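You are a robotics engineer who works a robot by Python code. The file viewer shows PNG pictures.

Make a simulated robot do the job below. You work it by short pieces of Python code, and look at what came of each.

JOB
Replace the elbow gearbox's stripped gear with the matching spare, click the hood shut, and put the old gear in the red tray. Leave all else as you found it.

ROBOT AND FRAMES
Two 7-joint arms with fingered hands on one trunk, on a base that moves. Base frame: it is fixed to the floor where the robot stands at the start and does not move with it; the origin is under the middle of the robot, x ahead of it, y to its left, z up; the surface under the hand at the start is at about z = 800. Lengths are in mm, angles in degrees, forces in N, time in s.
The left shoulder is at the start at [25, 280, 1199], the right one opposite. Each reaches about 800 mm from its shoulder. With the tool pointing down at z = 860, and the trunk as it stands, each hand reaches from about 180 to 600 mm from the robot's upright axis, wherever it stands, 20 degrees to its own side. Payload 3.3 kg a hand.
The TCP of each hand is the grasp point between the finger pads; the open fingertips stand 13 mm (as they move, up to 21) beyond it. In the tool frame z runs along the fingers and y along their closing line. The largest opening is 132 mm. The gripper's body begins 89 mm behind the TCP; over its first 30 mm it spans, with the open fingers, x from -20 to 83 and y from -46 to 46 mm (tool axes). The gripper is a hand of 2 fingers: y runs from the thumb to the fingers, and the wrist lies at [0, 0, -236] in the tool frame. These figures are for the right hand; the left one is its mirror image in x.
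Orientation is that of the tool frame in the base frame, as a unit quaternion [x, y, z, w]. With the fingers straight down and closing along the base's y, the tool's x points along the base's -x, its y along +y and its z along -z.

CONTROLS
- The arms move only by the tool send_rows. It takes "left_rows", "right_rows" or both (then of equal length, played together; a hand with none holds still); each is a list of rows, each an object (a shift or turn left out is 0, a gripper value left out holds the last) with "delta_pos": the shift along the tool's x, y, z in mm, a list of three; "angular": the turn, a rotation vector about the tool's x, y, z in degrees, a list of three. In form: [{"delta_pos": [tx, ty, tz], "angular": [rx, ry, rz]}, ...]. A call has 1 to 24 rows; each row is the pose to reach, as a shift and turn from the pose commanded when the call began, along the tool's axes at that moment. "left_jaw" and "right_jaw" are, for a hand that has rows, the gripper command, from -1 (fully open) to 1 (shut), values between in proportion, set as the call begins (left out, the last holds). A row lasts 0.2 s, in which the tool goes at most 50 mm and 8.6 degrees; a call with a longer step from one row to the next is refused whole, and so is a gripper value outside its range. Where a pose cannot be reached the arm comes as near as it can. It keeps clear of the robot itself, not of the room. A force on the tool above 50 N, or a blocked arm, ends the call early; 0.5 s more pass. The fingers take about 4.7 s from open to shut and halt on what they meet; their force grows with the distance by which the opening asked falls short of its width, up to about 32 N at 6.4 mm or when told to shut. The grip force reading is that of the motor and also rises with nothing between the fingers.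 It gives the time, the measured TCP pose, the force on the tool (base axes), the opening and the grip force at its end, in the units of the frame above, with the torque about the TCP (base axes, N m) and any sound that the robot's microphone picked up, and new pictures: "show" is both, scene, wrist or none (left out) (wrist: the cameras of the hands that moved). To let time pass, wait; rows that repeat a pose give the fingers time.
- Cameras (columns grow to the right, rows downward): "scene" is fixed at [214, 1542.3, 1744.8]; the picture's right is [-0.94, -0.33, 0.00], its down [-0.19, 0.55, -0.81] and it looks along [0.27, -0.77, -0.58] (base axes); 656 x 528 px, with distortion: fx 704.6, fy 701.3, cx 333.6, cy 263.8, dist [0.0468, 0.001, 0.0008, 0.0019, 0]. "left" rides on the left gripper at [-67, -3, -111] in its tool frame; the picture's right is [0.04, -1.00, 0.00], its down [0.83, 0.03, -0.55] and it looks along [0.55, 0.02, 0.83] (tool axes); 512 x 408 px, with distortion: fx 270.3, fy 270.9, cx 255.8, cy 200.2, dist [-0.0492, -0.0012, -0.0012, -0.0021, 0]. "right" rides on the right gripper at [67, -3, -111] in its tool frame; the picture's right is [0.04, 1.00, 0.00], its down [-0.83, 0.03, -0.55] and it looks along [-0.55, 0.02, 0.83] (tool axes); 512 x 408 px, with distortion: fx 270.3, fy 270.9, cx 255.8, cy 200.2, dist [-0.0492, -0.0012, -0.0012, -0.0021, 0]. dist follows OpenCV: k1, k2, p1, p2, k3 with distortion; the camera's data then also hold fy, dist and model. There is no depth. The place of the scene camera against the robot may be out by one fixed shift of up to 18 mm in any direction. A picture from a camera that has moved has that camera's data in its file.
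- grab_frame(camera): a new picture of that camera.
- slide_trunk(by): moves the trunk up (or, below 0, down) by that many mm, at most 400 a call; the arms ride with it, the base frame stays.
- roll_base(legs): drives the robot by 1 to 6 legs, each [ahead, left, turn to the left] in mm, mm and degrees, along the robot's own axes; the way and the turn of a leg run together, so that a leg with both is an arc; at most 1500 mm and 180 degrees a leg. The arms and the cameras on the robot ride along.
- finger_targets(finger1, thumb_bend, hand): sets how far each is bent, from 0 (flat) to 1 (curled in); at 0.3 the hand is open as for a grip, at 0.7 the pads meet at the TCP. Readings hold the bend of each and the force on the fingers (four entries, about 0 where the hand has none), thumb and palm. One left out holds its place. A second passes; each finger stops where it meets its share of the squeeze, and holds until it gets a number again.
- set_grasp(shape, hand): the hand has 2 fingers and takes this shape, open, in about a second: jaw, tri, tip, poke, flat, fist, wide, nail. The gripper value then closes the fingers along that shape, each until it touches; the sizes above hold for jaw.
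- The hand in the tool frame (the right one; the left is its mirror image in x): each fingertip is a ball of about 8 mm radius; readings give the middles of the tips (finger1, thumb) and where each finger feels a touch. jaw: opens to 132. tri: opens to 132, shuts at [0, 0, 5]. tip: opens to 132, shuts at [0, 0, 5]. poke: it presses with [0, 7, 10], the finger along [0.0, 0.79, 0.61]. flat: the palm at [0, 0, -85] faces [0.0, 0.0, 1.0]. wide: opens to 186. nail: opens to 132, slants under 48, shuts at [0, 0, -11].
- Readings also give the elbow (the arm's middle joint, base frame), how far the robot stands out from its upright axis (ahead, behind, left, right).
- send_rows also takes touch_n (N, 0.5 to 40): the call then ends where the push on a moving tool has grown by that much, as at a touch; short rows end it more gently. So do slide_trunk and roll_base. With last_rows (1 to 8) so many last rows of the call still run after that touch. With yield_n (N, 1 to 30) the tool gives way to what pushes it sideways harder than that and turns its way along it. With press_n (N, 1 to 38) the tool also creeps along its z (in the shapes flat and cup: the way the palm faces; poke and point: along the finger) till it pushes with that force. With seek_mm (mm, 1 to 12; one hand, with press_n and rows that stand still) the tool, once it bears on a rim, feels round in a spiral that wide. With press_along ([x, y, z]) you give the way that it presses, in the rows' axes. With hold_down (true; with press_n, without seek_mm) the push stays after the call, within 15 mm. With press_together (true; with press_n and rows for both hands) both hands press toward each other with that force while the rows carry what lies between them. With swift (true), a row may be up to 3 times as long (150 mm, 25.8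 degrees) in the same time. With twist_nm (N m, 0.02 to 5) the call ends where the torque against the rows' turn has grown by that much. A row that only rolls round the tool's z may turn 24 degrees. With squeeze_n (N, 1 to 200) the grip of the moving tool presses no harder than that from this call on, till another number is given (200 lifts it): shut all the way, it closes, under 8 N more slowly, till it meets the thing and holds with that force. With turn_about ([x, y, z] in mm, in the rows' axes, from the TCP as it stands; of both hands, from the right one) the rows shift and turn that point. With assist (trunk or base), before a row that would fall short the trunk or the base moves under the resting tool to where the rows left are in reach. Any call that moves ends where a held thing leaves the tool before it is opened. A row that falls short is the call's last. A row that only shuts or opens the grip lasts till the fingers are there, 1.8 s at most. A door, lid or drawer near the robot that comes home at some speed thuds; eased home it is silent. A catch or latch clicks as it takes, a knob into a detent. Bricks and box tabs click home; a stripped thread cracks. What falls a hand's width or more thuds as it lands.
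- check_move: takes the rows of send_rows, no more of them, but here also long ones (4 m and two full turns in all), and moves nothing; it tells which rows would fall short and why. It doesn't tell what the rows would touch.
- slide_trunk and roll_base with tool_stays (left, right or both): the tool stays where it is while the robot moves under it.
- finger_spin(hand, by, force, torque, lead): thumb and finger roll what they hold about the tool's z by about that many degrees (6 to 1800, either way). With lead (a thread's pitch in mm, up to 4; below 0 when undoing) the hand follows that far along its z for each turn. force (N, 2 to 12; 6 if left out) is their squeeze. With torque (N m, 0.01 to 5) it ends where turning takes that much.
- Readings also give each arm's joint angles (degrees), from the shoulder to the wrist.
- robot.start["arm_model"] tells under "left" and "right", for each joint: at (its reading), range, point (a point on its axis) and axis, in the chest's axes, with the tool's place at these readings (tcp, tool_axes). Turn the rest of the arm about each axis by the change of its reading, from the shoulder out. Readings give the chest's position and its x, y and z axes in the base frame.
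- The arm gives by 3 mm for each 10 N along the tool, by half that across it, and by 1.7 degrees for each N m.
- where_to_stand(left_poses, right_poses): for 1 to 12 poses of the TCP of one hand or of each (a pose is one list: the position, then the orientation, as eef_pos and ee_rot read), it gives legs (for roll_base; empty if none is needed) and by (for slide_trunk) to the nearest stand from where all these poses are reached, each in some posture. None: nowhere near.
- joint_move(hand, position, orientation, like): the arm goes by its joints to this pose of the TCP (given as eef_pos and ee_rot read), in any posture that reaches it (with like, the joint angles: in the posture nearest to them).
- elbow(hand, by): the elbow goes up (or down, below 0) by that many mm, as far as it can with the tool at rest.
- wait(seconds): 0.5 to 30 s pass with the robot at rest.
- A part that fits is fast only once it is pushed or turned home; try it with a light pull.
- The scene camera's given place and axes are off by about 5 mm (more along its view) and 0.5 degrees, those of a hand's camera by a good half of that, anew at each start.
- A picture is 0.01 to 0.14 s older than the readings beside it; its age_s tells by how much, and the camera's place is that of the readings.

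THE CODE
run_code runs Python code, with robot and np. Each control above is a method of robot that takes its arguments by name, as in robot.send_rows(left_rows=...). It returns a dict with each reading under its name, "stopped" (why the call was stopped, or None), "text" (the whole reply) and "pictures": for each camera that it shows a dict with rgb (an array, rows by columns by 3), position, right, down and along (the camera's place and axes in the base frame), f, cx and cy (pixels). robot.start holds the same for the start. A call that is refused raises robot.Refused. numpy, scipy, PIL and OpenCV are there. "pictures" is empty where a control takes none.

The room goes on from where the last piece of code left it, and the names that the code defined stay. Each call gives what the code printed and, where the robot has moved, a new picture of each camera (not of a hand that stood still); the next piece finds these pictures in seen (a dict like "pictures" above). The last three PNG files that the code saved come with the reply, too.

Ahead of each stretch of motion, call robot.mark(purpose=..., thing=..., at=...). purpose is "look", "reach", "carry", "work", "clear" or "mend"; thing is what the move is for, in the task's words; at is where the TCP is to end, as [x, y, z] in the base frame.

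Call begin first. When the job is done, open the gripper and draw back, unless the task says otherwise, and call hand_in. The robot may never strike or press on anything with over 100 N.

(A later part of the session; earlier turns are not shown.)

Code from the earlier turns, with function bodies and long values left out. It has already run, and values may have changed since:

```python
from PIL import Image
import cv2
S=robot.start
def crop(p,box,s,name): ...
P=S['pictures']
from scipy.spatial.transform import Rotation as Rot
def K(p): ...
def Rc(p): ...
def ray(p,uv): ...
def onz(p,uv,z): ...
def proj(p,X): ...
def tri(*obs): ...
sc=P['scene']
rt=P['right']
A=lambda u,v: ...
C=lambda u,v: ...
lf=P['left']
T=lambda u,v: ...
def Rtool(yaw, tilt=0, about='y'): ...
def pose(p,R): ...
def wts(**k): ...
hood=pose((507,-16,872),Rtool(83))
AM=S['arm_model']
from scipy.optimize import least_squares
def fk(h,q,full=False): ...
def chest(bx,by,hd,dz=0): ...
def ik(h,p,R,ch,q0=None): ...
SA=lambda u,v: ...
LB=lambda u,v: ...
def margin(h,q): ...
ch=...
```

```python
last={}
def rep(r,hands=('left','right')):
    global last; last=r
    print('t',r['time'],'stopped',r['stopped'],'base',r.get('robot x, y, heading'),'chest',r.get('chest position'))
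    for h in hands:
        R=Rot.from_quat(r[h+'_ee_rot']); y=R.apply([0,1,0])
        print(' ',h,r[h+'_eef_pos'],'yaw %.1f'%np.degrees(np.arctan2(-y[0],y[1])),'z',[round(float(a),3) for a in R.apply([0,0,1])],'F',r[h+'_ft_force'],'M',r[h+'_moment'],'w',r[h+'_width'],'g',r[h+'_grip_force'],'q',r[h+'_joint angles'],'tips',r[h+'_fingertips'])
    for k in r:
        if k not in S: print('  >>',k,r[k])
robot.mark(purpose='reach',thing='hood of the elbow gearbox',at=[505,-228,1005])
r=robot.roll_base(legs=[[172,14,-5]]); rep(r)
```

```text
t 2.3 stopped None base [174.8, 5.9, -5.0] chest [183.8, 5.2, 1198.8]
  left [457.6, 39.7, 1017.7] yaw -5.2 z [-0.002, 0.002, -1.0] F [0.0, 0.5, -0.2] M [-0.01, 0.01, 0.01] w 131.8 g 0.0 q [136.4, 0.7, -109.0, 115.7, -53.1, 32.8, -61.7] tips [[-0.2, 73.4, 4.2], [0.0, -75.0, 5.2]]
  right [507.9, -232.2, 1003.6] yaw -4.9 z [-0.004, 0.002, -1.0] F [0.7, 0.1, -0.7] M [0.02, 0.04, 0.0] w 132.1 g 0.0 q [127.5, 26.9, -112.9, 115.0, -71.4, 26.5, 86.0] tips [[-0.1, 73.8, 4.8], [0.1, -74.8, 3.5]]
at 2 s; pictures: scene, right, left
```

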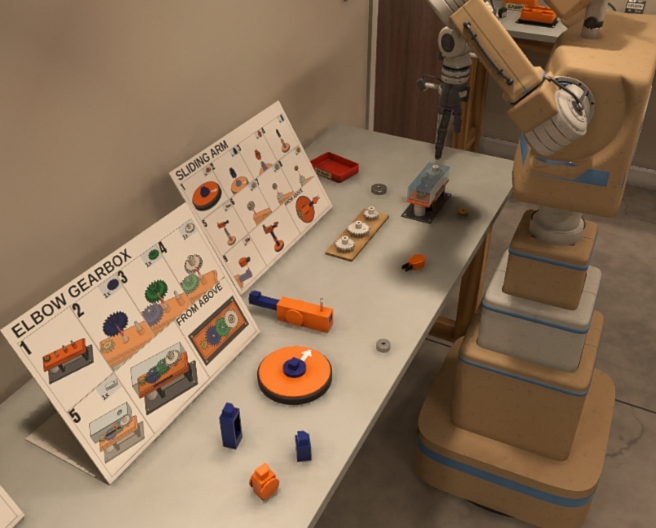

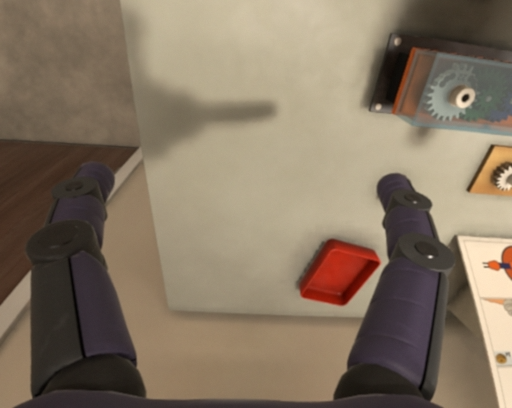

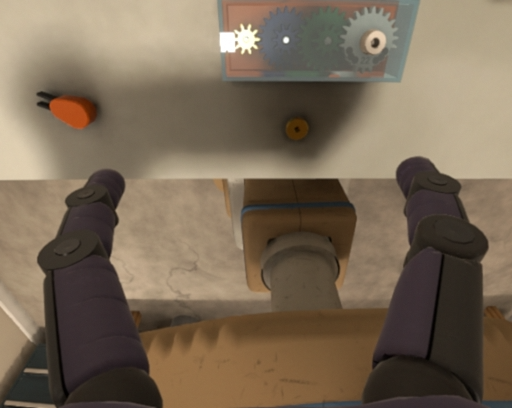

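```python
P1=dict(seen)
crop(P1['left'],(210,0,430,100),5,'a.png')
crop(P1['right'],(360,20,512,145),7,'b.png')
print(r['text'])
```

```text
time: 2.3
left_eef_pos: [457.6, 39.7, 1017.7]
left_ee_rot: [0.045, 0.999, 0.001, -0.001]
left_ft_force: [0.0, 0.5, -0.2]
left_moment: [-0.01, 0.01, 0.01]
left_width: 131.8
left_grip_force: 0.0
left_shape: jaw
left_bend: [0.3, 0.3]
left_finger forces: [0.0, 0.0, 0.0, 0.1, 0.0, 0.1]
left_fingertips: [[-0.2, 73.4, 4.2], [0.0, -75.0, 5.2]]
left_joint angles: [136.4, 0.7, -109.0, 115.7, -53.1, 32.8, -61.7]
left_elbow: [432.0, 245.7, 1398.8]
right_eef_pos: [507.9, -232.2, 1003.6]
right_ee_rot: [0.043, 0.999, 0.001, -0.002]
right_ft_force: [0.7, 0.1, -0.7]
right_moment: [0.02, 0.04, 0.0]
right_width: 132.1
right_grip_force: 0.0
right_shape: jaw
right_bend: [0.3, 0.3]
right_finger forces: [0.0, 0.0, 0.1, 0.1, 0.0, 0.0]
right_fingertips: [[-0.1, 73.8, 4.8], [0.1, -74.8, 3.5]]
right_joint angles: [127.5, 26.9, -112.9, 115.0, -71.4, 26.5, 86.0]
right_elbow: [388.3, -404.7, 1349.7]
trunk travel left (down, up): [-481.0, 280.0]
robot x, y, heading: [174.8, 5.9, -5.0]
stands out: [394.0, 306.0, 339.0, 456.0]
chest position: [183.8, 5.2, 1198.8]
chest axes: [[0.9958, -0.0875, -0.0282], [0.0876, 0.9962, 0.0009], [0.028, -0.0033, 0.9996]]
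at 2 s; pictures: a.png, b.png
```

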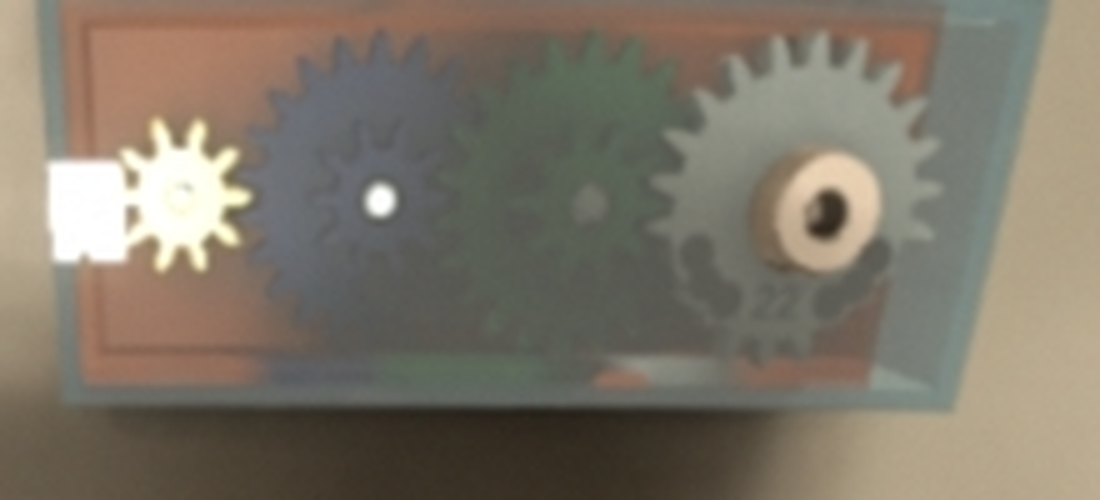

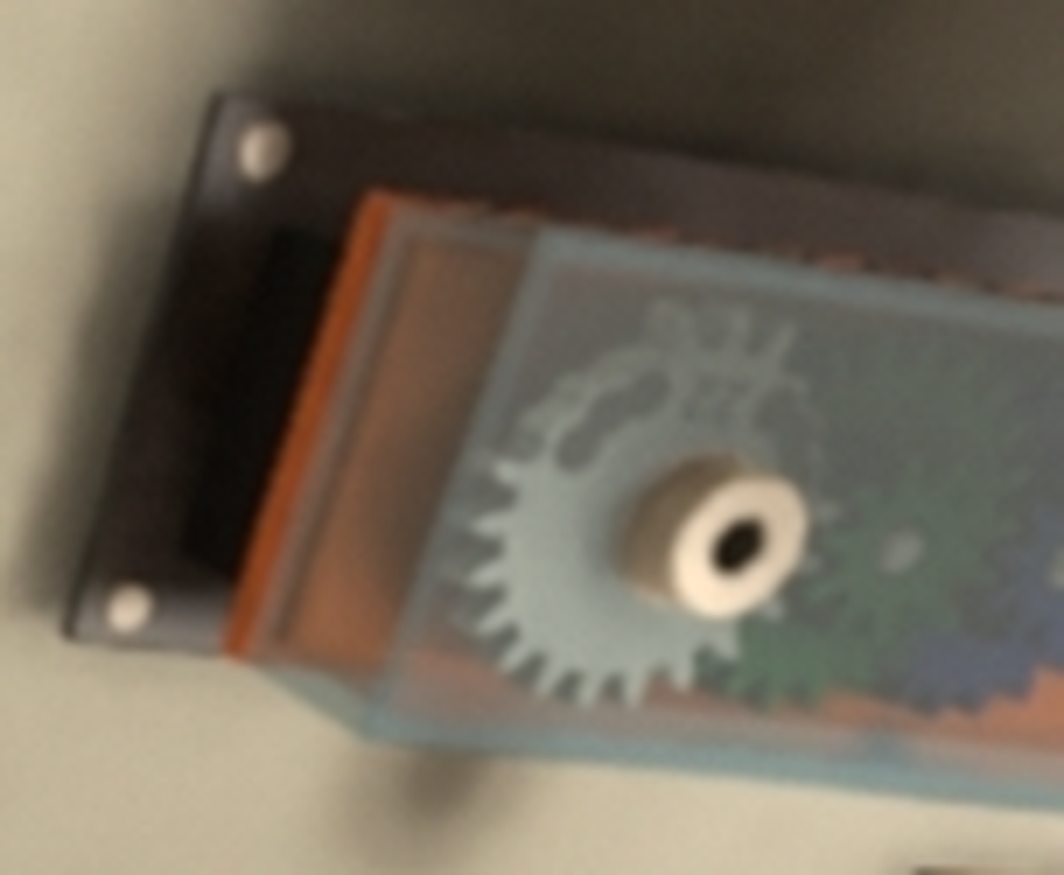

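```python
def cz(box,s): return lambda u,v:(box[0]+u/s-.5,box[1]+v/s-.5)
L1=cz((210,0),5);R1=cz((360,20),7); l1=P1['left'];r1=P1['right']
print('hub',tri((l1,L1(828,211)),(r1,R1(738,546))),tri((l1,L1(828,211)),(r1,R1(738,546)),(rt,C(402,605))))
print('hood top near -y',tri((l1,L1(953,411)),(r1,R1(540,228))))
print('green pin',tri((l1,L1(589,205)),(r1,R1(901,552))))
print('hood top near +y',tri((l1,L1(62,406)),(rt,C(887,541))))
print('hood top far -y',tri((r1,R1(362,738)),(rt,C(224,652))))
for z in (884,886): print(z,onz(l1,L1(62,406),z),onz(l1,L1(953,411),z),onz(r1,R1(540,228),z),onz(r1,R1(362,738),z),onz(r1,R1(1064,812),z))
def cur(h): return np.array(last[h+'_eef_pos'],float),Rot.from_quat(last[h+'_ee_rot'])
from scipy.interpolate import CubicSpline,PchipInterpolator
def path(h,pts,R1=None,n=None,vmax=35,wmax=7.5,start=None,rot_end=1.0,rot_start=0.0):
    p0,R0=start if start is not None else cur(h)
    pts=np.vstack([p0,np.atleast_2d(np.array(pts,float))]); R1=R0 if R1 is None else R1
    d=np.r_[0,np.cumsum(np.linalg.norm(np.diff(pts,axis=0),axis=1)+1e-6)]
    sp=PchipInterpolator(d/d[-1],pts); rv=(R0.inv()*R1).as_rotvec(degrees=True)
    if n is None: n=int(min(24,max(2,np.ceil(1.35*max(d[-1]/vmax,np.linalg.norm(rv)/wmax/(rot_end-rot_start))))))
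    t=(np.arange(n)+.5)/n; v=np.minimum(1,np.minimum(t,1-t)/.25); s=np.cumsum(v)/v.sum()
    return [{'delta_pos':R0.inv().apply(sp(min(a,1))-p0).tolist(),'angular':(rv*np.clip((a-rot_start)/(rot_end-rot_start),0,1)).tolist()} for a in s]
rr=path('right',[(506,-40,945)],Rtool(82.8),n=16); ll=path('left',[(575,215,985)],Rtool(83),n=16)
print(robot.check_move(left_rows=ll,right_rows=rr)['text'])
print(robot.check_move(left_rows=ll,right_rows=path('right',[(507,-25,945),(507,-16,870)],Rtool(82.8),n=16))['text'])
print(robot.check_move(left_rows=path('left',[(502,-59,960),(502,-59,888)],Rtool(83),n=16))['text'])
```

```text
hub (array([498.4, -59.1, 892.5]), [1.5, 1.5]) (array([498.5, -58.9, 893.3]), [1.5, 1.7, 0.7])
hood top near -y (array([464.8, -87.5, 883.1]), [1.0, 1.0])
green pin (array([502.4, -25.6, 878.1]), [1.0, 1.0])
hood top near +y (array([484.9,  63.2, 883.9]), [0.5, 0.5])
hood top far -y (array([520.9, -94.5, 887.1]), [1.1, 1.1])
884 [484.6  63.6 884. ] [466.  -87.3 884. ] [463.8 -87.7 884. ] [521.7 -94.  884. ] [534.2   7.4 884. ]
886 [484.9  63.3 886. ] [466.5 -86.4 886. ] [463.6 -89.  886. ] [521.  -95.1 886. ] [533.4   5.4 886. ]
every row is in reach
left fingertips at the last pose, as now bent (base frame): [[499.0, 225.0, 980.0], [647.0, 207.0, 980.0]]
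right fingertips at the last pose, as now bent (base frame): [[432.0, -29.0, 942.0], [579.0, -48.0, 943.0]]
every row is in reach
left fingertips at the last pose, as now bent (base frame): [[499.0, 225.0, 980.0], [647.0, 207.0, 980.0]]
right fingertips at the last pose, as now bent (base frame): [[433.0, -5.0, 867.0], [580.0, -24.0, 868.0]]
left hand would fall short: row 8, 9, 10, 11, 12, 13, 14, 15, 16 (row 8: the arm would meet the robot's body; short by 12.0 mm and 7.0 degrees; the last pose is in reach with the trunk moved by -200.0 mm; with assist the robot looks for a place from which the rows are in reach)
left fingertips at the last pose, as now bent (base frame): [[427.0, -50.0, 883.0], [575.0, -67.0, 883.0]]
at 2 s; pictures: scene
```

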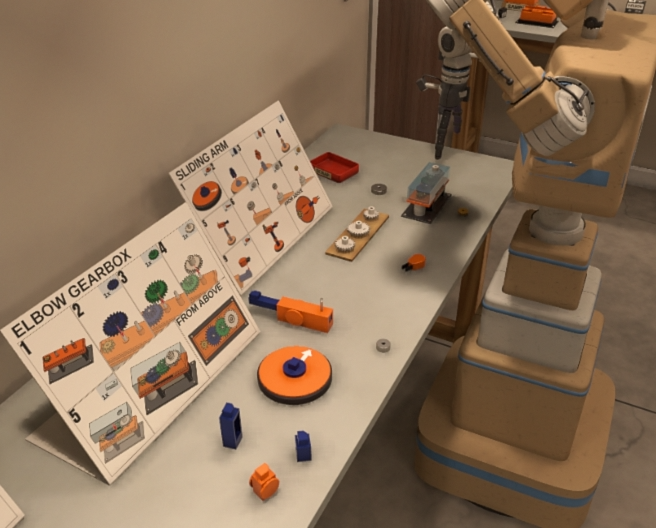

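```python
for rp in [(500,-260,960),(500,-300,960),(490,-340,960),(480,-420,960)]:
    print(rp,robot.check_move(left_rows=path('left',[(499,-59,960),(499,-59,885)],Rtool(83),n=16),right_rows=path('right',[rp],Rtool(83),n=4)+path('right',[rp],Rtool(83),n=4)[-1:]*12)['text'].split('\n')[0])
```

```text
(500, -260, 960) left hand would fall short: row 8, 9, 10, 11, 12, 13, 14, 15, 16 (row 8: the arm would meet the robot's body; short by 13.0 mm and 7.0 degrees; the last pose is in reach with the trunk moved by -200.0 mm; with assist the robot looks for a place from which the rows are in reach)
(500, -300, 960) left hand would fall short: row 8, 9, 10, 11, 12, 13, 14, 15, 16 (row 8: the arm would meet the robot's body; short by 13.0 mm and 7.0 degrees; the last pose is in reach with the trunk moved by -200.0 mm; with assist the robot looks for a place from which the rows are in reach)
(490, -340, 960) left hand would fall short: row 8, 9, 10, 11, 12, 13, 14, 15, 16 (row 8: the arm would meet the robot's body; short by 13.0 mm and 7.0 degrees; the last pose is in reach with the trunk moved by -200.0 mm; with assist the robot looks for a place from which the rows are in reach)
(480, -420, 960) left hand would fall short: row 8, 9, 10, 11, 12, 13, 14, 15, 16 (row 8: the arm would meet the robot's body; short by 13.0 mm and 7.0 degrees; the last pose is in reach with the trunk moved by -200.0 mm; with assist the robot looks for a place from which the rows are in reach)
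at 2 s; pictures: scene
```

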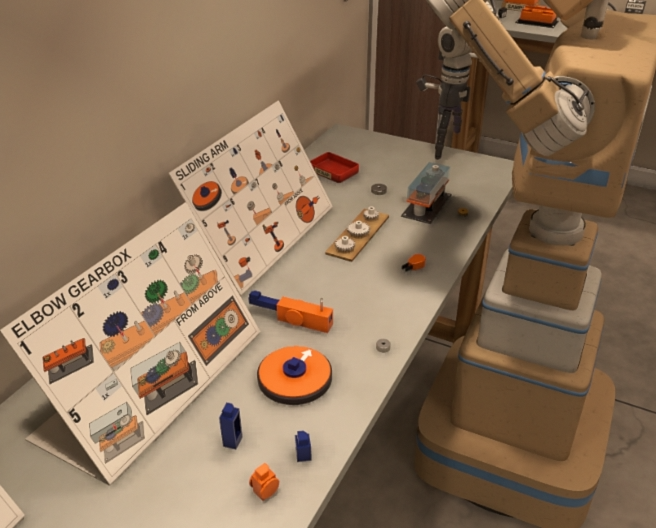

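```python
def cm(**k): return robot.check_move(**k)['text'].split('\n')[0]
print('R only',cm(right_rows=path('right',[(470,20,1005)],Rtool(82.8),n=16)))
for tp,R in [((499,-59,960),Rtool(83)),((499,-59,885),Rtool(83)),((499,-59,885),Rtool(-5)),((499,-59,885),Rtool(150)),((499,-40,885),Rtool(83)),((499,-20,885),Rtool(83)),((400,-59,900),Rtool(83)),((560,-40,900),Rtool(83)),((499,-59,885),Rtool(83,10)),((499,-59,885),Rtool(83,20)),((499,-59,960),Rtool(83,15))]:
    print(tp,R.apply([0,0,100]),cm(left_rows=path('left',[tp],R,n=24)))
```

```text
R only right hand would fall short: row 12, 13, 14, 15, 16 (row 12: the arm would meet the other arm; short by 11.0 mm and 4.0 degrees; the last pose is in reach with the trunk moved by -250.0 mm; with assist the robot looks for a place from which the rows are in reach)
(499, -59, 960) [   0.    0. -100.] left hand would fall short: row 20, 21, 22, 23, 24 (row 20: the arm would meet the robot's body; short by 5.0 mm and 4.0 degrees; the last pose is in reach with the trunk moved by -300.0 mm; with assist the robot looks for a place from which the rows are in reach)
(499, -59, 885) [   0.    0. -100.] left hand would fall short: row 20, 21, 22, 23, 24 (row 20: the arm would meet the robot's body; short by 6.0 mm and 3.0 degrees; the last pose is in reach with the trunk moved by -200.0 mm; with assist the robot looks for a place from which the rows are in reach)
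(499, -59, 885) [   0.    0. -100.] left hand would fall short: row 19, 21, 22, 23, 24 (row 19: the arm would meet the robot's body; short by 8.0 mm and 0.0 degrees; the last pose is in reach with the trunk moved by -250.0 mm; with assist the robot looks for a place from which the rows are in reach)
(499, -59, 885) [   0.    0. -100.] left hand would fall short: row 21, 22, 23, 24 (row 21: the arm would meet the robot's body; short by 5.0 mm and 5.0 degrees; the last pose is in reach with the trunk moved by -250.0 mm; with assist the robot looks for a place from which the rows are in reach)
(499, -40, 885) [   0.    0. -100.] every row is in reach
(499, -20, 885) [   0.    0. -100.] every row is in reach
(400, -59, 900) [   0.    0. -100.] left hand would fall short: row 18, 19, 20, 21, 22, 23, 24 (row 18: the arm would meet the robot's body; short by 9.0 mm and 5.0 degrees; the last pose is in reach with the trunk moved by -150.0 mm; with assist the robot looks for a place from which the rows are in reach)
(560, -40, 900) [   0.    0. -100.] every row is in reach
(499, -59, 885) [ -2.1 -17.2 -98.5] every row is in reach
(499, -59, 885) [ -4.2 -33.9 -94. ] every row is in reach
(499, -59, 960) [ -3.2 -25.7 -96.6] every row is in reach
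at 2 s; pictures: scene
```

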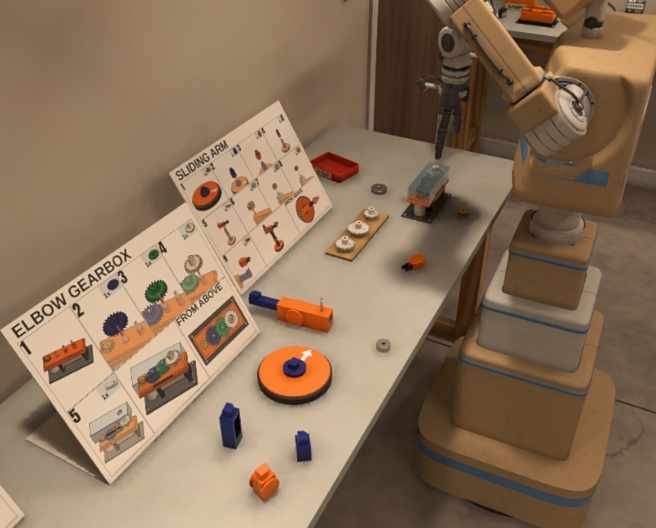

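```python
jaw=lambda w: float(1-2*w/132)
robot.mark(purpose='reach',thing='hood of the elbow gearbox',at=[503,-18,925])
rr=path('right',[(503,-60,955),(503,-18,925)],Rtool(82.5),n=16); ll=path('left',[(560,175,975),(595,215,945)],Rtool(83,10),n=16)
print(cm(left_rows=ll,right_rows=rr))
r=robot.send_rows(left_rows=ll,right_rows=rr,right_jaw=jaw(82)); rep(r)
```

```text
every row is in reach
t 6.6 stopped None base [174.6, 5.9, -5.0] chest [184.3, 7.6, 1198.3]
  left [591.6, 216.8, 944.6] yaw 83.0 z [-0.021, -0.175, -0.984] F [-0.1, -0.6, 0.4] M [0.0, 0.01, 0.02] w 131.8 g 0.0 q [121.4, 36.0, -125.7, 105.8, -57.4, 22.4, -22.6] tips [[-0.2, 73.4, 4.2], [0.0, -75.0, 5.2]]
  right [501.0, -17.3, 928.2] yaw 82.3 z [0.003, -0.003, -1.0] F [0.2, 0.7, -0.9] M [-0.01, 0.02, 0.01] w 79.5 g 0.0 q [119.5, -14.2, -116.1, 92.3, -55.6, 25.6, 20.8] tips [[0.1, 49.3, 5.5], [0.1, -50.9, 4.6]]
  >> left joints allow a turn about the tool's z of [150.0, -200.0]
  >> right joints allow a turn about the tool's z of [160.0, -10.0]
at 7 s; pictures: scene, right, left
```

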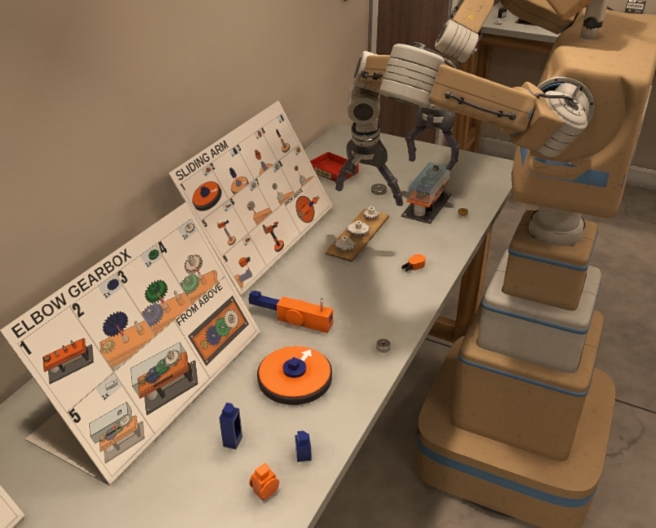

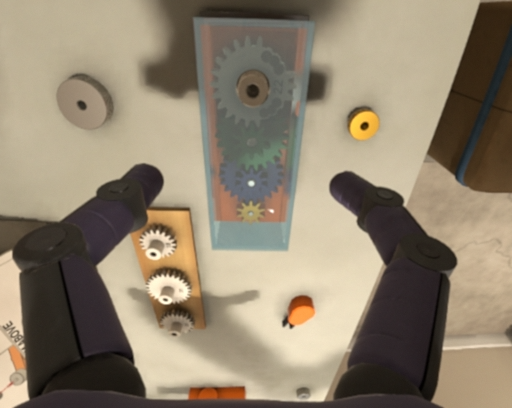

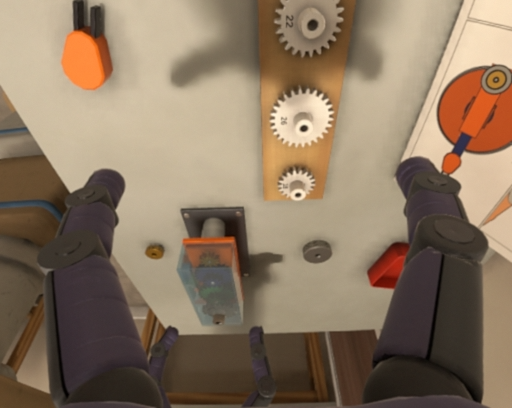

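```python
P2=dict(seen); r2=P2['right']; l2=P2['left']; st2=last
crop(r2,(180,0,330,260),4,'a.png'); crop(l2,(250,0,360,210),5,'b.png')
for z in (883,885):
    c=np.array([onz(r2,uv,z) for uv in [(193.5,17),(314,20),(288.5,249.5),(212,249)]]); print(c,c.mean(0))
print(onz(r2,(253,90.5),893))
print(r['text'])
```

```text
[[525.  -89.6 883. ]
 [466.9 -83.1 883. ]
 [483.6  66.7 883. ]
 [543.2  60.8 883. ]] [504.7 -11.3 883. ]
[[524.6 -89.5 885. ]
 [467.2 -83.1 885. ]
 [483.8  64.8 885. ]
 [542.6  59.  885. ]] [504.6 -12.2 885. ]
[499.5 -54.8 893. ]
time: 6.6
left_eef_pos: [591.6, 216.8, 944.6]
left_ee_rot: [-0.66, 0.746, -0.059, -0.066]
left_ft_force: [-0.1, -0.6, 0.4]
left_moment: [0.0, 0.01, 0.02]
left_width: 131.8
left_grip_force: 0.0
left_shape: jaw
left_bend: [0.3, 0.3]
left_finger forces: [0.1, 0.1, 0.0, 0.0, 0.1, 0.0]
left_fingertips: [[-0.2, 73.4, 4.2], [0.0, -75.0, 5.2]]
left_joint angles: [121.4, 36.0, -125.7, 105.8, -57.4, 22.4, -22.6]
left_elbow: [462.8, 418.3, 1310.2]
right_eef_pos: [501.0, -17.3, 928.2]
right_ee_rot: [-0.658, 0.753, -0.002, 0.0]
right_ft_force: [0.2, 0.7, -0.9]
right_moment: [-0.01, 0.02, 0.01]
right_width: 79.5
right_grip_force: 0.0
right_shape: jaw
right_bend: [0.45, 0.46]
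right_finger forces: [0.0, 0.1, 0.0, 0.0, 0.1, 0.0]
right_fingertips: [[0.1, 49.3, 5.5], [0.1, -50.9, 4.6]]
right_joint angles: [119.5, -14.2, -116.1, 92.3, -55.6, 25.6, 20.8]
right_elbow: [433.8, -199.7, 1320.2]
left joints allow a turn about the tool's z of: [150.0, -200.0]
right joints allow a turn about the tool's z of: [160.0, -10.0]
trunk travel left (down, up): [-481.0, 280.0]
robot x, y, heading: [174.6, 5.9, -5.0]
stands out: [483.0, 306.0, 508.0, 342.0]
chest position: [184.3, 7.6, 1198.3]
chest axes: [[0.9958, -0.0876, -0.028], [0.0876, 0.9962, -0.0015], [0.0281, -0.001, 0.9996]]
at 7 s; pictures: a.png, b.png
```

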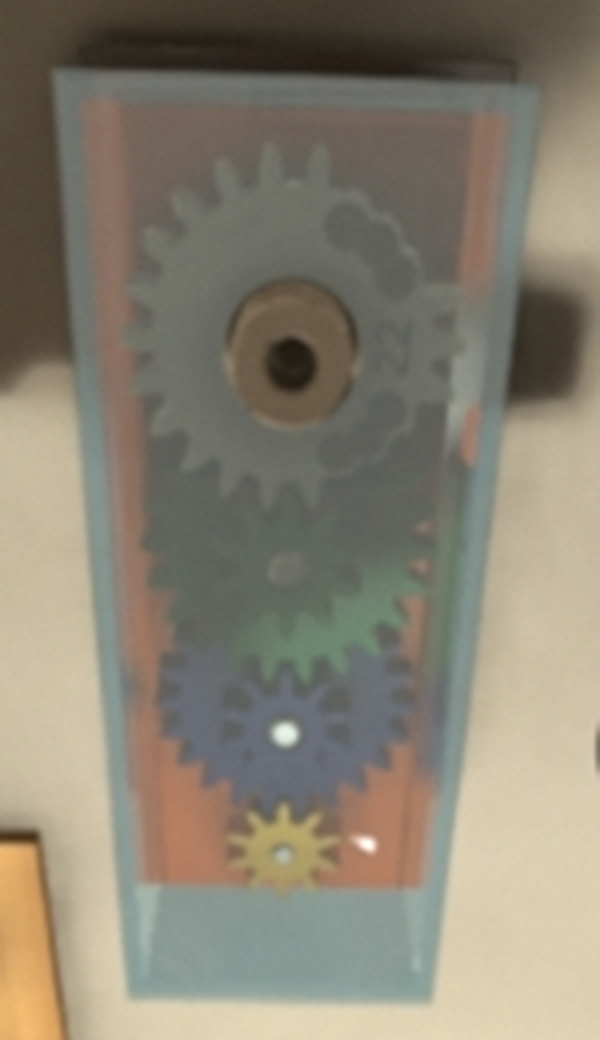

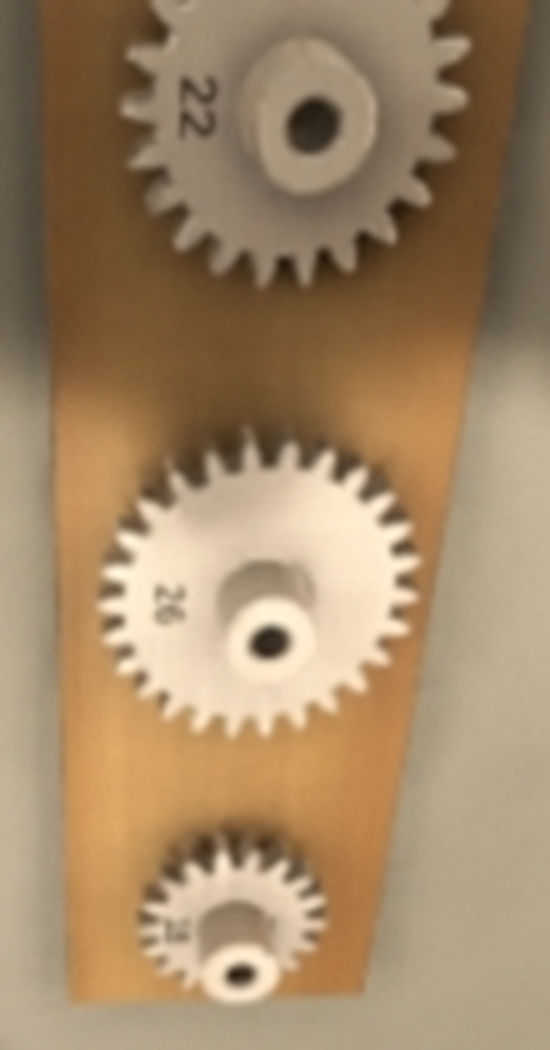

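```python
g=robot.grab_frame(camera='right'); print(g.keys()); print(g.get('right_eef_pos'),g['pictures']['right']['position'],r2['position'])
robot.mark(purpose='reach',thing='hood of the elbow gearbox',at=[504,-14,879])
rr=path('right',[(504,-14,879)],Rtool(83),n=6)
print(cm(right_rows=rr))
r=robot.send_rows(right_rows=rr,right_jaw=jaw(72),show='wrist'); rep(r,['right'])
```

```text
dict_keys(['stopped', 'text', 'taken', 'pictures'])
None [ 495.   -83.1 1038.3] [ 495.   -83.1 1038.3]
every row is in reach
t 8.1 stopped None base [174.5, 5.9, -5.0] chest [184.5, 7.8, 1198.4]
  right [505.0, -11.9, 878.2] yaw 82.9 z [-0.003, 0.0, -1.0] F [-0.8, 0.7, -0.2] M [-0.04, 0.0, -0.03] w 71.2 g 0.1 q [110.0, -16.1, -117.8, 87.6, -57.4, 19.0, 16.9] tips [[0.3, 43.9, 5.1], [0.1, -44.3, 4.9]]
  >> right joints allow a turn about the tool's z of [160.0, 0.0]
at 8 s; pictures: scene, right
```

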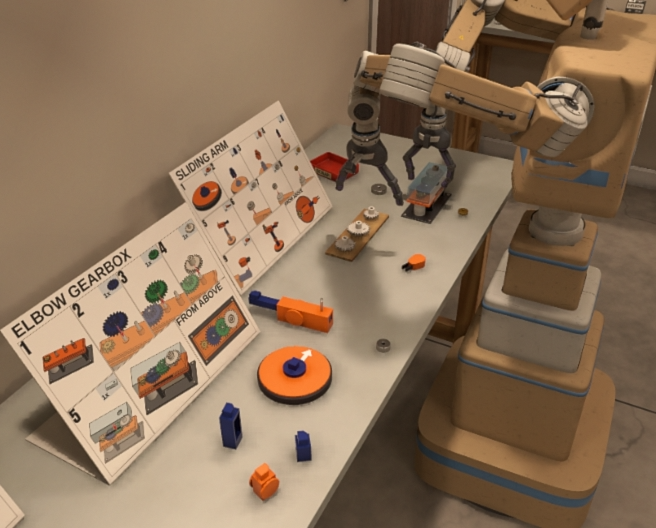

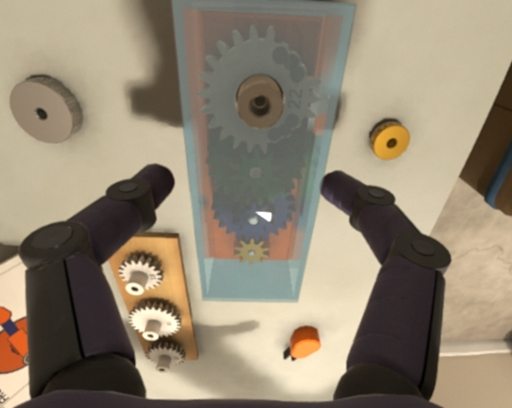

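```python
P3=dict(seen); r3=P3['right']; st3=last
def tipsW(st,h):
    R=Rot.from_quat(st[h+'_ee_rot']); return np.array(st[h+'_eef_pos'])+R.apply(np.array(st[h+'_fingertips']))
def overlay(p,pts,box,s,name,circ=None):
    im=np.array(Image.fromarray(p['rgb']).crop(box).resize((int((box[2]-box[0])*s),int((box[3]-box[1])*s)),Image.LANCZOS))
    for i,X in enumerate(pts):
        u,v=proj(p,X)[0]; c=(int((u+.5-box[0])*s),int((v+.5-box[1])*s)); cv2.circle(im,c,2,(0,255,0),-1)
        if circ: cv2.circle(im,c,int(circ*p['f']/np.dot(X-p['position'],p['along'])*s),(0,255,0),1)
    Image.fromarray(im).save(name)
overlay(r3,tipsW(st3,'right'),(110,130,400,240),4,'a.png',8)
overlay(l2,tipsW(st2,'left'),(60,130,470,240),3,'b.png',8)
print(proj(r3,tipsW(st3,'right')))
c=np.array([onz(r3,uv,884) for uv in [(172,0),(355,4),(299,301.5),(202,300)]]); print(c,c.mean(0)); print(onz(r3,(260.5,104),893))
print(tri((r3,(260.5,104)),(r2,(253,90.5))))
```

```text
[[345.7 187.2]
 [169.5 181.8]]
[[526.9 -88.9 884. ]
 [468.  -83.2 884. ]
 [485.9  68.8 884. ]
 [546.6  61.8 884. ]] [506.8 -10.4 884. ]
[501.1 -55.8 893. ]
(array([500.8, -49. , 864.5]), [0.5, 0.5])
at 8 s; pictures: a.png, b.png
```

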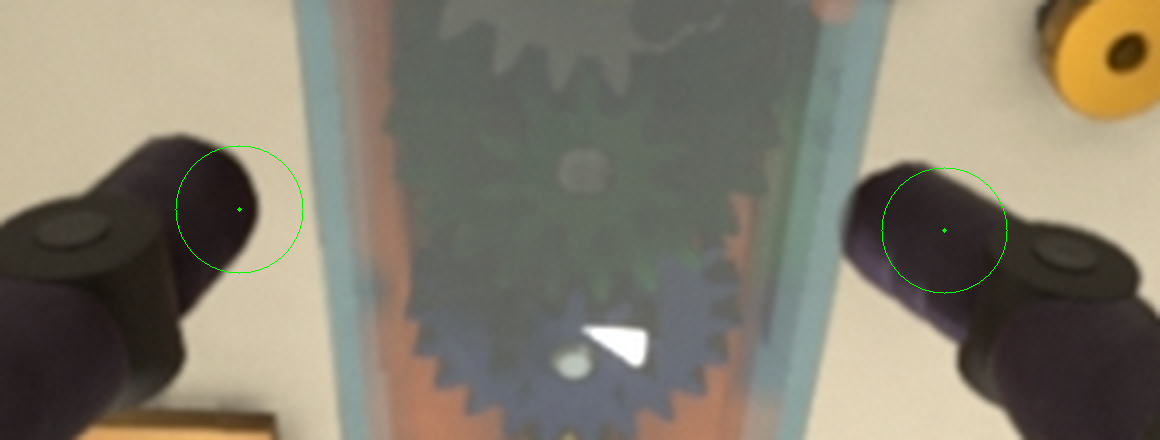

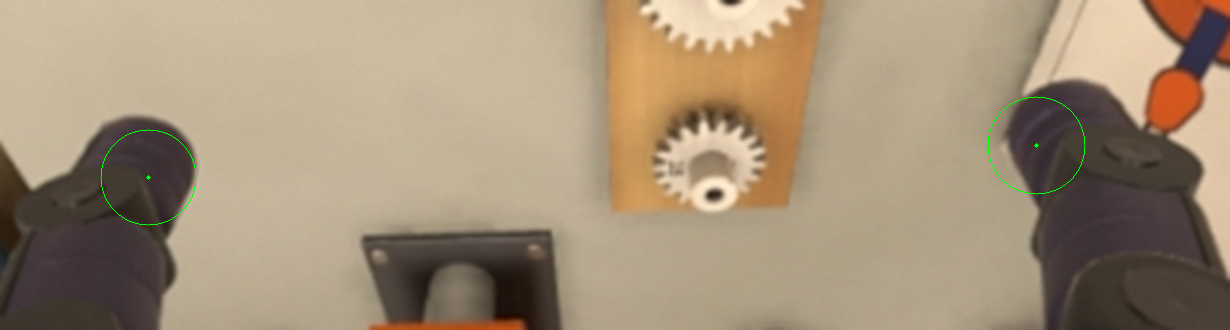

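```python
robot.mark(purpose='reach',thing='hood of the elbow gearbox',at=[501.3,-11.5,878])
row={'delta_pos':[0,3.7,0]}
r=robot.send_rows(right_rows=[row]*7,right_jaw=1,squeeze_n=24,show='wrist'); rep(r,['right']); print(r['right_finger forces'])
```

```text
t 9.6 stopped None base [174.6, 5.9, -5.0] chest [184.6, 7.7, 1198.4]
  right [502.8, -11.4, 878.1] yaw 82.9 z [-0.003, 0.003, -1.0] F [0.2, 0.6, 0.3] M [0.0, -0.01, 0.0] w 52.6 g 23.6 q [110.0, -16.1, -117.6, 88.4, -57.5, 18.5, 17.5] tips [[-0.5, 35.3, 5.9], [-0.1, -34.0, 4.5]]
  >> left_mean force [-0.25, -0.18, 0.1]
  >> right_mean force [0.21, 0.07, 0.37]
  >> right_touch [[-0.1, 30.1, 5.3], [0.6, -29.1, 4.2]]
  >> right joints allow a turn about the tool's z of [160.0, 0.0]
[22.7, 0.1, 0.1, 0.0, 23.3, 0.1]
at 10 s; pictures: scene, right
```

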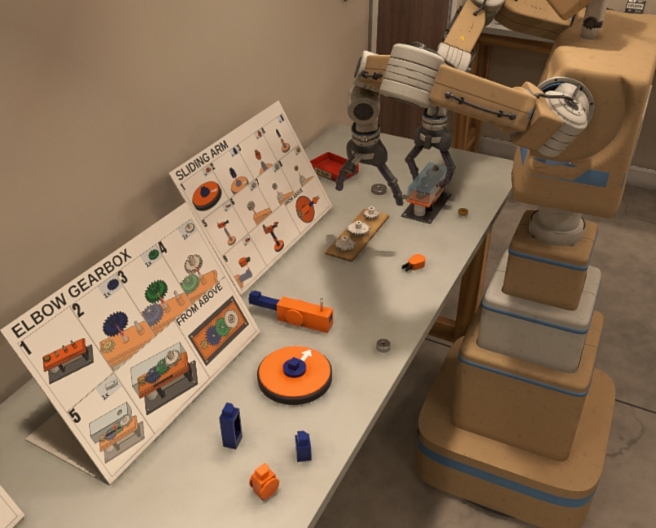

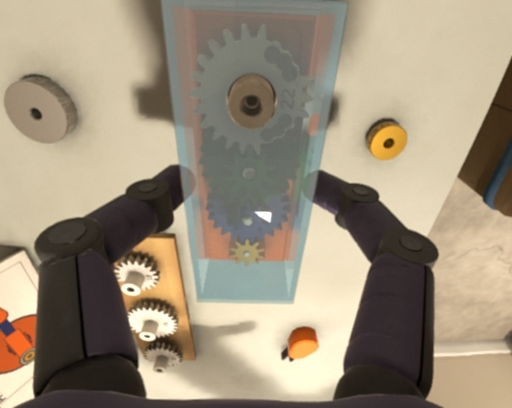

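```python
P4=dict(seen); st4=last; hood_p,hood_R=cur('right')
robot.mark(purpose='work',thing='hood of the elbow gearbox',at=[502.8,-11.4,896])
r=robot.send_rows(right_rows=[{'delta_pos':[0,0,-z]} for z in (1.5,3,5,7,9,12,15,18)],touch_n=28,show='wrist'); rep(r,['right']); print(r['right_finger forces'])
```

```text
t 11.7 stopped None base [174.5, 5.9, -5.0] chest [184.5, 7.7, 1198.4]
  right [500.9, -12.9, 896.1] yaw 82.9 z [-0.003, 0.003, -1.0] F [0.4, -1.0, -1.4] M [0.04, -0.05, 0.03] w 52.1 g 24.2 q [112.4, -15.1, -115.5, 89.6, -58.8, 20.3, 17.8] tips [[0.2, 33.6, 5.2], [0.3, -33.3, 5.3]]
  >> right_touch [[0.1, 30.1, 4.8], [0.9, -29.1, 5.0]]
  >> right joints allow a turn about the tool's z of [160.0, -10.0]
  >> heard pop
[23.0, 0.0, 0.1, 0.1, 23.0, 0.0]
at 12 s; pictures: scene, right
```

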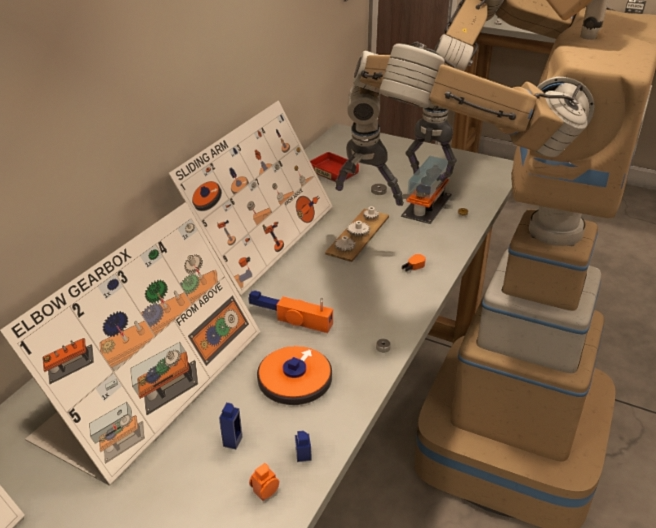

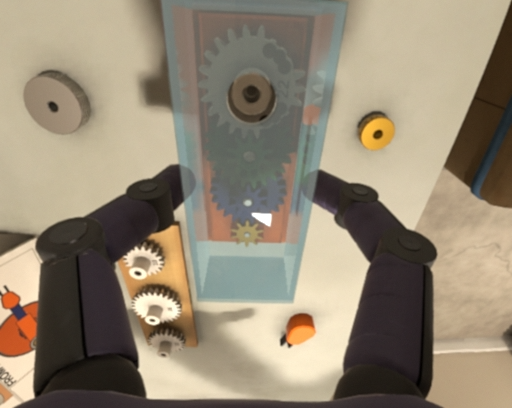

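```python
P5=dict(seen); st5=last
p,_=cur('right')
rr=path('right',[p+[0,0,22],p+[0,0,44],(499,-70,953),(494,-170,948),(490,-245,930)],hood_R,n=15)
ll=path('left',[(530,40,945),(499,-55,920)],Rtool(83,11),n=14)
Z={'delta_pos':[0,0,0]}
rr=rr+rr[-1:]*4; ll=[Z]*5+ll
print(cm(left_rows=ll,right_rows=rr))
robot.mark(purpose='reach',thing='stripped gear (hood held aside in the other hand)',at=[499,-55,920])
r=robot.send_rows(left_rows=ll,right_rows=rr,left_jaw=jaw(34)); rep(r)
```

```text
every row is in reach
t 16.6 stopped None base [174.5, 5.9, -5.0] chest [184.0, 4.6, 1198.4]
  left [498.6, -54.1, 919.4] yaw 83.0 z [-0.02, -0.182, -0.983] F [0.0, 0.8, -1.2] M [-0.02, 0.0, -0.04] w 34.2 g 0.0 q [112.1, -7.4, -110.7, 95.4, -54.0, 15.5, 14.4] tips [[0.5, 25.8, 5.5], [0.4, -25.2, 5.5]]
  right [491.7, -245.6, 931.5] yaw 82.9 z [-0.003, 0.003, -1.0] F [-0.3, 0.3, 0.4] M [-0.02, -0.01, -0.07] w 52.1 g 23.8 q [121.6, 28.2, -122.3, 121.4, -62.0, 13.8, 1.1] tips [[0.2, 33.6, 5.2], [0.3, -33.3, 5.3]]
  >> right_touch [[-0.7, 29.8, 5.7], [0.1, -29.8, 5.4]]
  >> left joints allow a turn about the tool's z of [120.0, -170.0]
  >> right joints allow a turn about the tool's z of [170.0, -170.0]
at 17 s; pictures: scene, right, left
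```

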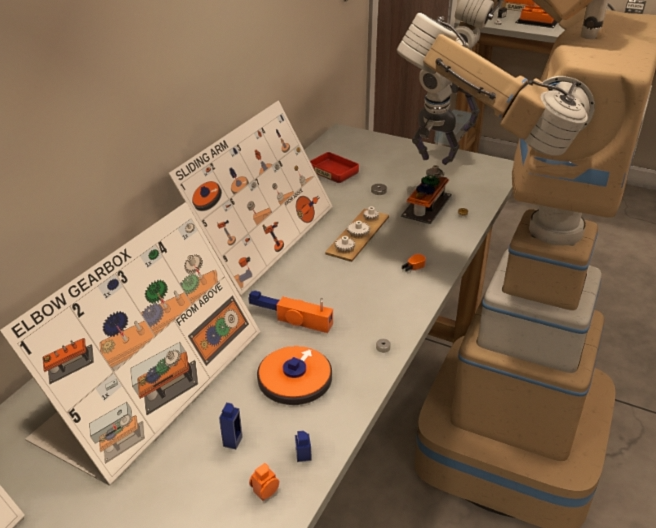

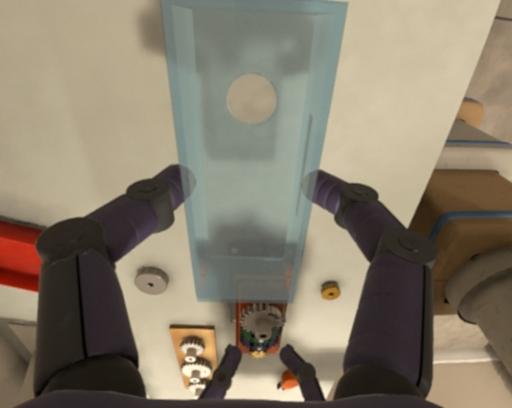

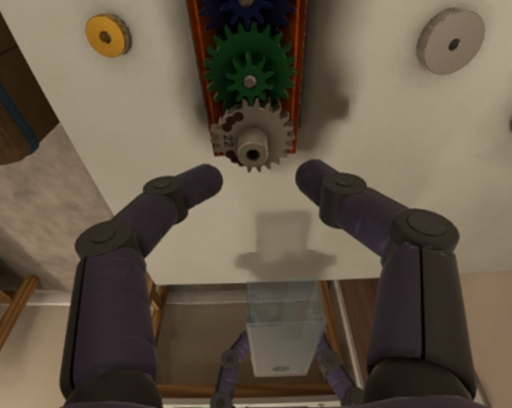

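```python
P6=dict(seen); st6=last; l6=P6['left']; r6=P6['right']; r4=P4['right']; r5=P5['right']
def dark(p,uv,rad):
    g=p['rgb'].astype(float).sum(2); u,v=uv
    yy,xx=np.mgrid[:g.shape[0],:g.shape[1]]
    for _ in range(4):
        m=(xx-u)**2+(yy-v)**2<=rad**2; lo=g[m].min(); hi=np.percentile(g[m],80)
        w=np.clip((hi-g)/(hi-lo)-.3,0,.35)*m; u=(w*xx).sum()/w.sum(); v=(w*yy).sum()/w.sum()
    return (u,v)
obs=[]
def add(h,st,p,lst):
    for n,uv,rad in lst: obs.append((h,st,p,n,dark(p,uv,rad) if rad else uv))
st1={'left_eef_pos':[457.6,39.7,1017.7],'left_ee_rot':[0.045,0.999,0.001,-0.001],'right_eef_pos':[507.9,-232.2,1003.6],'right_ee_rot':[0.043,0.999,0.001,-0.002]}
add('right',S,rt,[('yel',C(587,99),5),('grey',C(217,745),4),('hub',C(402,605),4),('s26',C(887,776),3)])
add('right',st1,r1,[('hub',R1(738,546),6)])
add('left',st1,l1,[('hub',L1(828,211),0),('yel',(297,129),5)])
add('right',st2,r2,[('hub',(252.5,90.5),9),('yel',(364,126),7),('grey',(82,105),8),('s18',(154,254),4),('s26',(166,300),4)])
add('left',st2,l2,[('s26',(303,128),6),('s18',(297.6,194.3),5),('yel',(154,253),4),('grey',(318,254),4),('s22',(312,24),9)])
add('right',st3,r3,[('yel',(391.5,143),8),('grey',(41,114),10),('s18',(134,289),5),('s26',(151,335),4)])
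add('right',st4,r4,[('yel',(387.5,143),8),('grey',(36,114),10),('s18',(130,289),5),('s26',(148,335),4)])
add('right',st5,r5,[('yel',(378,133),8),('grey',(53,106),10),('s18',(139,273),5),('s26',(154,320),4),('hub',(251.5,93),12)])
add('right',st6,r6,[('yel',(331,292),4),('grey',(150,283),4)])
add('left',st6,l6,[('yel',(105,37),9),('grey',(454,45),9),('hub',(253,155),9)])
names=sorted({o[3] for o in obs})
X0={'yel':(408,-3,812),'grey':(645,-45,810),'hub':(498,-57,893),'s26':(632,175,837),'s18':(622,98,837),'s22':(640,250,837)}
def corr(p,c):
    q=dict(p); R=Rc(p); u,_,vt=np.linalg.svd(R); R=u@vt
    q['position']=np.array(p['position'])+R@c[:3]; R2=R@Rot.from_rotvec(c[3:],degrees=True).as_matrix()
    q['right'],q['down'],q['along']=R2.T; return q
def res(x):
    cal={'left':x[:6],'right':x[6:12]}; X=dict(zip(names,x[12:].reshape(-1,3))); o=[]
    for h,st,p,n,uv in obs: o+=list((proj(corr(p,cal[h]),X[n])[0]-uv)/.5)
    for h in cal: o+=list(cal[h][:3]/3)+list(cal[h][3:]/.35)
    o+=[(X['s22'][2]-X['s26'][2])/.2,(X['s18'][2]-X['s26'][2])/.2]
    return np.array(o)
s=least_squares(res,np.r_[np.zeros(12),np.ravel([X0[n] for n in names])],loss='soft_l1')
cal={'left':s.x[:6],'right':s.x[6:12]}; X=dict(zip(names,s.x[12:].reshape(-1,3)))
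np.set_printoptions(precision=2)
print(cal);print(X)
for o,e in zip(obs,s.fun[:2*len(obs)].reshape(-1,2)): print(o[0],o[3],np.array(o[4]),e*.5)
def bright(p,g=1.8):
    q=dict(p); q['rgb']=(255*np.clip(p['rgb']/255*1.15,0,1)**(1/g)).astype(np.uint8); return q
overlay(bright(corr(l6,cal['left']),1.3),list(tipsW(st6,'left')),(170,0,350,215),5,'a.png',8)
overlay(corr(r3,cal['right']),tipsW(st3,'right'),(110,130,400,240),4,'b.png',8)
overlay(bright(corr(r6,cal['right'])),tipsW(st6,'left'),(210,285,320,385),8,'c.png',8)
```

```text
{'left': array([-2.34,  0.  ,  6.36, -0.38,  0.2 , -0.01]), 'right': array([ 4.84, -0.02,  1.35,  0.25,  0.1 , -0.04])}
{'grey': array([640.21, -42.8 , 811.74]), 'hub': array([495.86, -54.76, 894.01]), 's18': array([616.73, 104.69, 835.54]), 's22': array([634.49, 253.94, 835.5 ]), 's26': array([625.62, 179.14, 835.5 ]), 'yel': array([405.75,  -2.07, 810.5 ])}
right yel [417.05 149.81] [-0.7  -0.67]
right grey [343.14 278.69] [-0.44  0.36]
right hub [380.29 250.87] [-0.54 -0.45]
right s26 [477.2  284.43] [0.16 0.58]
right hub [465.09  97.47] [ 0.79 -0.11]
left hub [375.1  41.7] [-0.05 -0.05]
left yel [296.63 128.99] [-0.43 -0.95]
right hub [252.32  90.79] [-2.29 -0.19]
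right yel [364.15 125.61] [-1.48  0.56]
right grey [ 81.41 104.75] [-1.81 -0.59]
right s18 [152.83 253.84] [-2.35 -0.05]
right s26 [164.96 299.28] [-2.37  0.27]
left s26 [303.45 128.09] [0.28 0.2 ]
left s18 [297.59 194.55] [ 0.26 -0.07]
left yel [153.53 253.66] [-0.11  0.2 ]
left grey [316.68 254.58] [0.39 0.16]
left s22 [312.17  24.56] [ 0. -0.]
right yel [391.39 142.79] [ 0.67 -0.22]
right grey [ 41.34 113.38] [1.6  0.67]
right s18 [134.28 288.61] [ 0.96 -0.12]
right s26 [150.11 335.47] [ 1.13 -0.22]
right yel [388.46 142.98] [1.71 0.58]
right grey [ 35.75 113.37] [1.58 0.8 ]
right s18 [130.21 289.26] [1.13 0.45]
right s26 [146.79 335.98] [1.2  0.42]
right yel [377.55 134.07] [ 0.06 -0.65]
right grey [ 52.74 106.34] [-0.27 -0.73]
right s18 [137.44 272.95] [-0.37 -0.48]
right s26 [151.93 319.94] [-0.11 -0.5 ]
right hub [251.08  93.86] [-0.    0.08]
right yel [330.97 293.68] [-0.52  0.29]
right grey [150.34 284.16] [-0.44  0.12]
left yel [104.64  37.  ] [ 0.29 -0.13]
left grey [453.36  44.21] [-0.11  0.11]
left hub [252.51 154.49] [-0.4   0.06]
at 17 s; pictures: a.png, b.png, c.png
```

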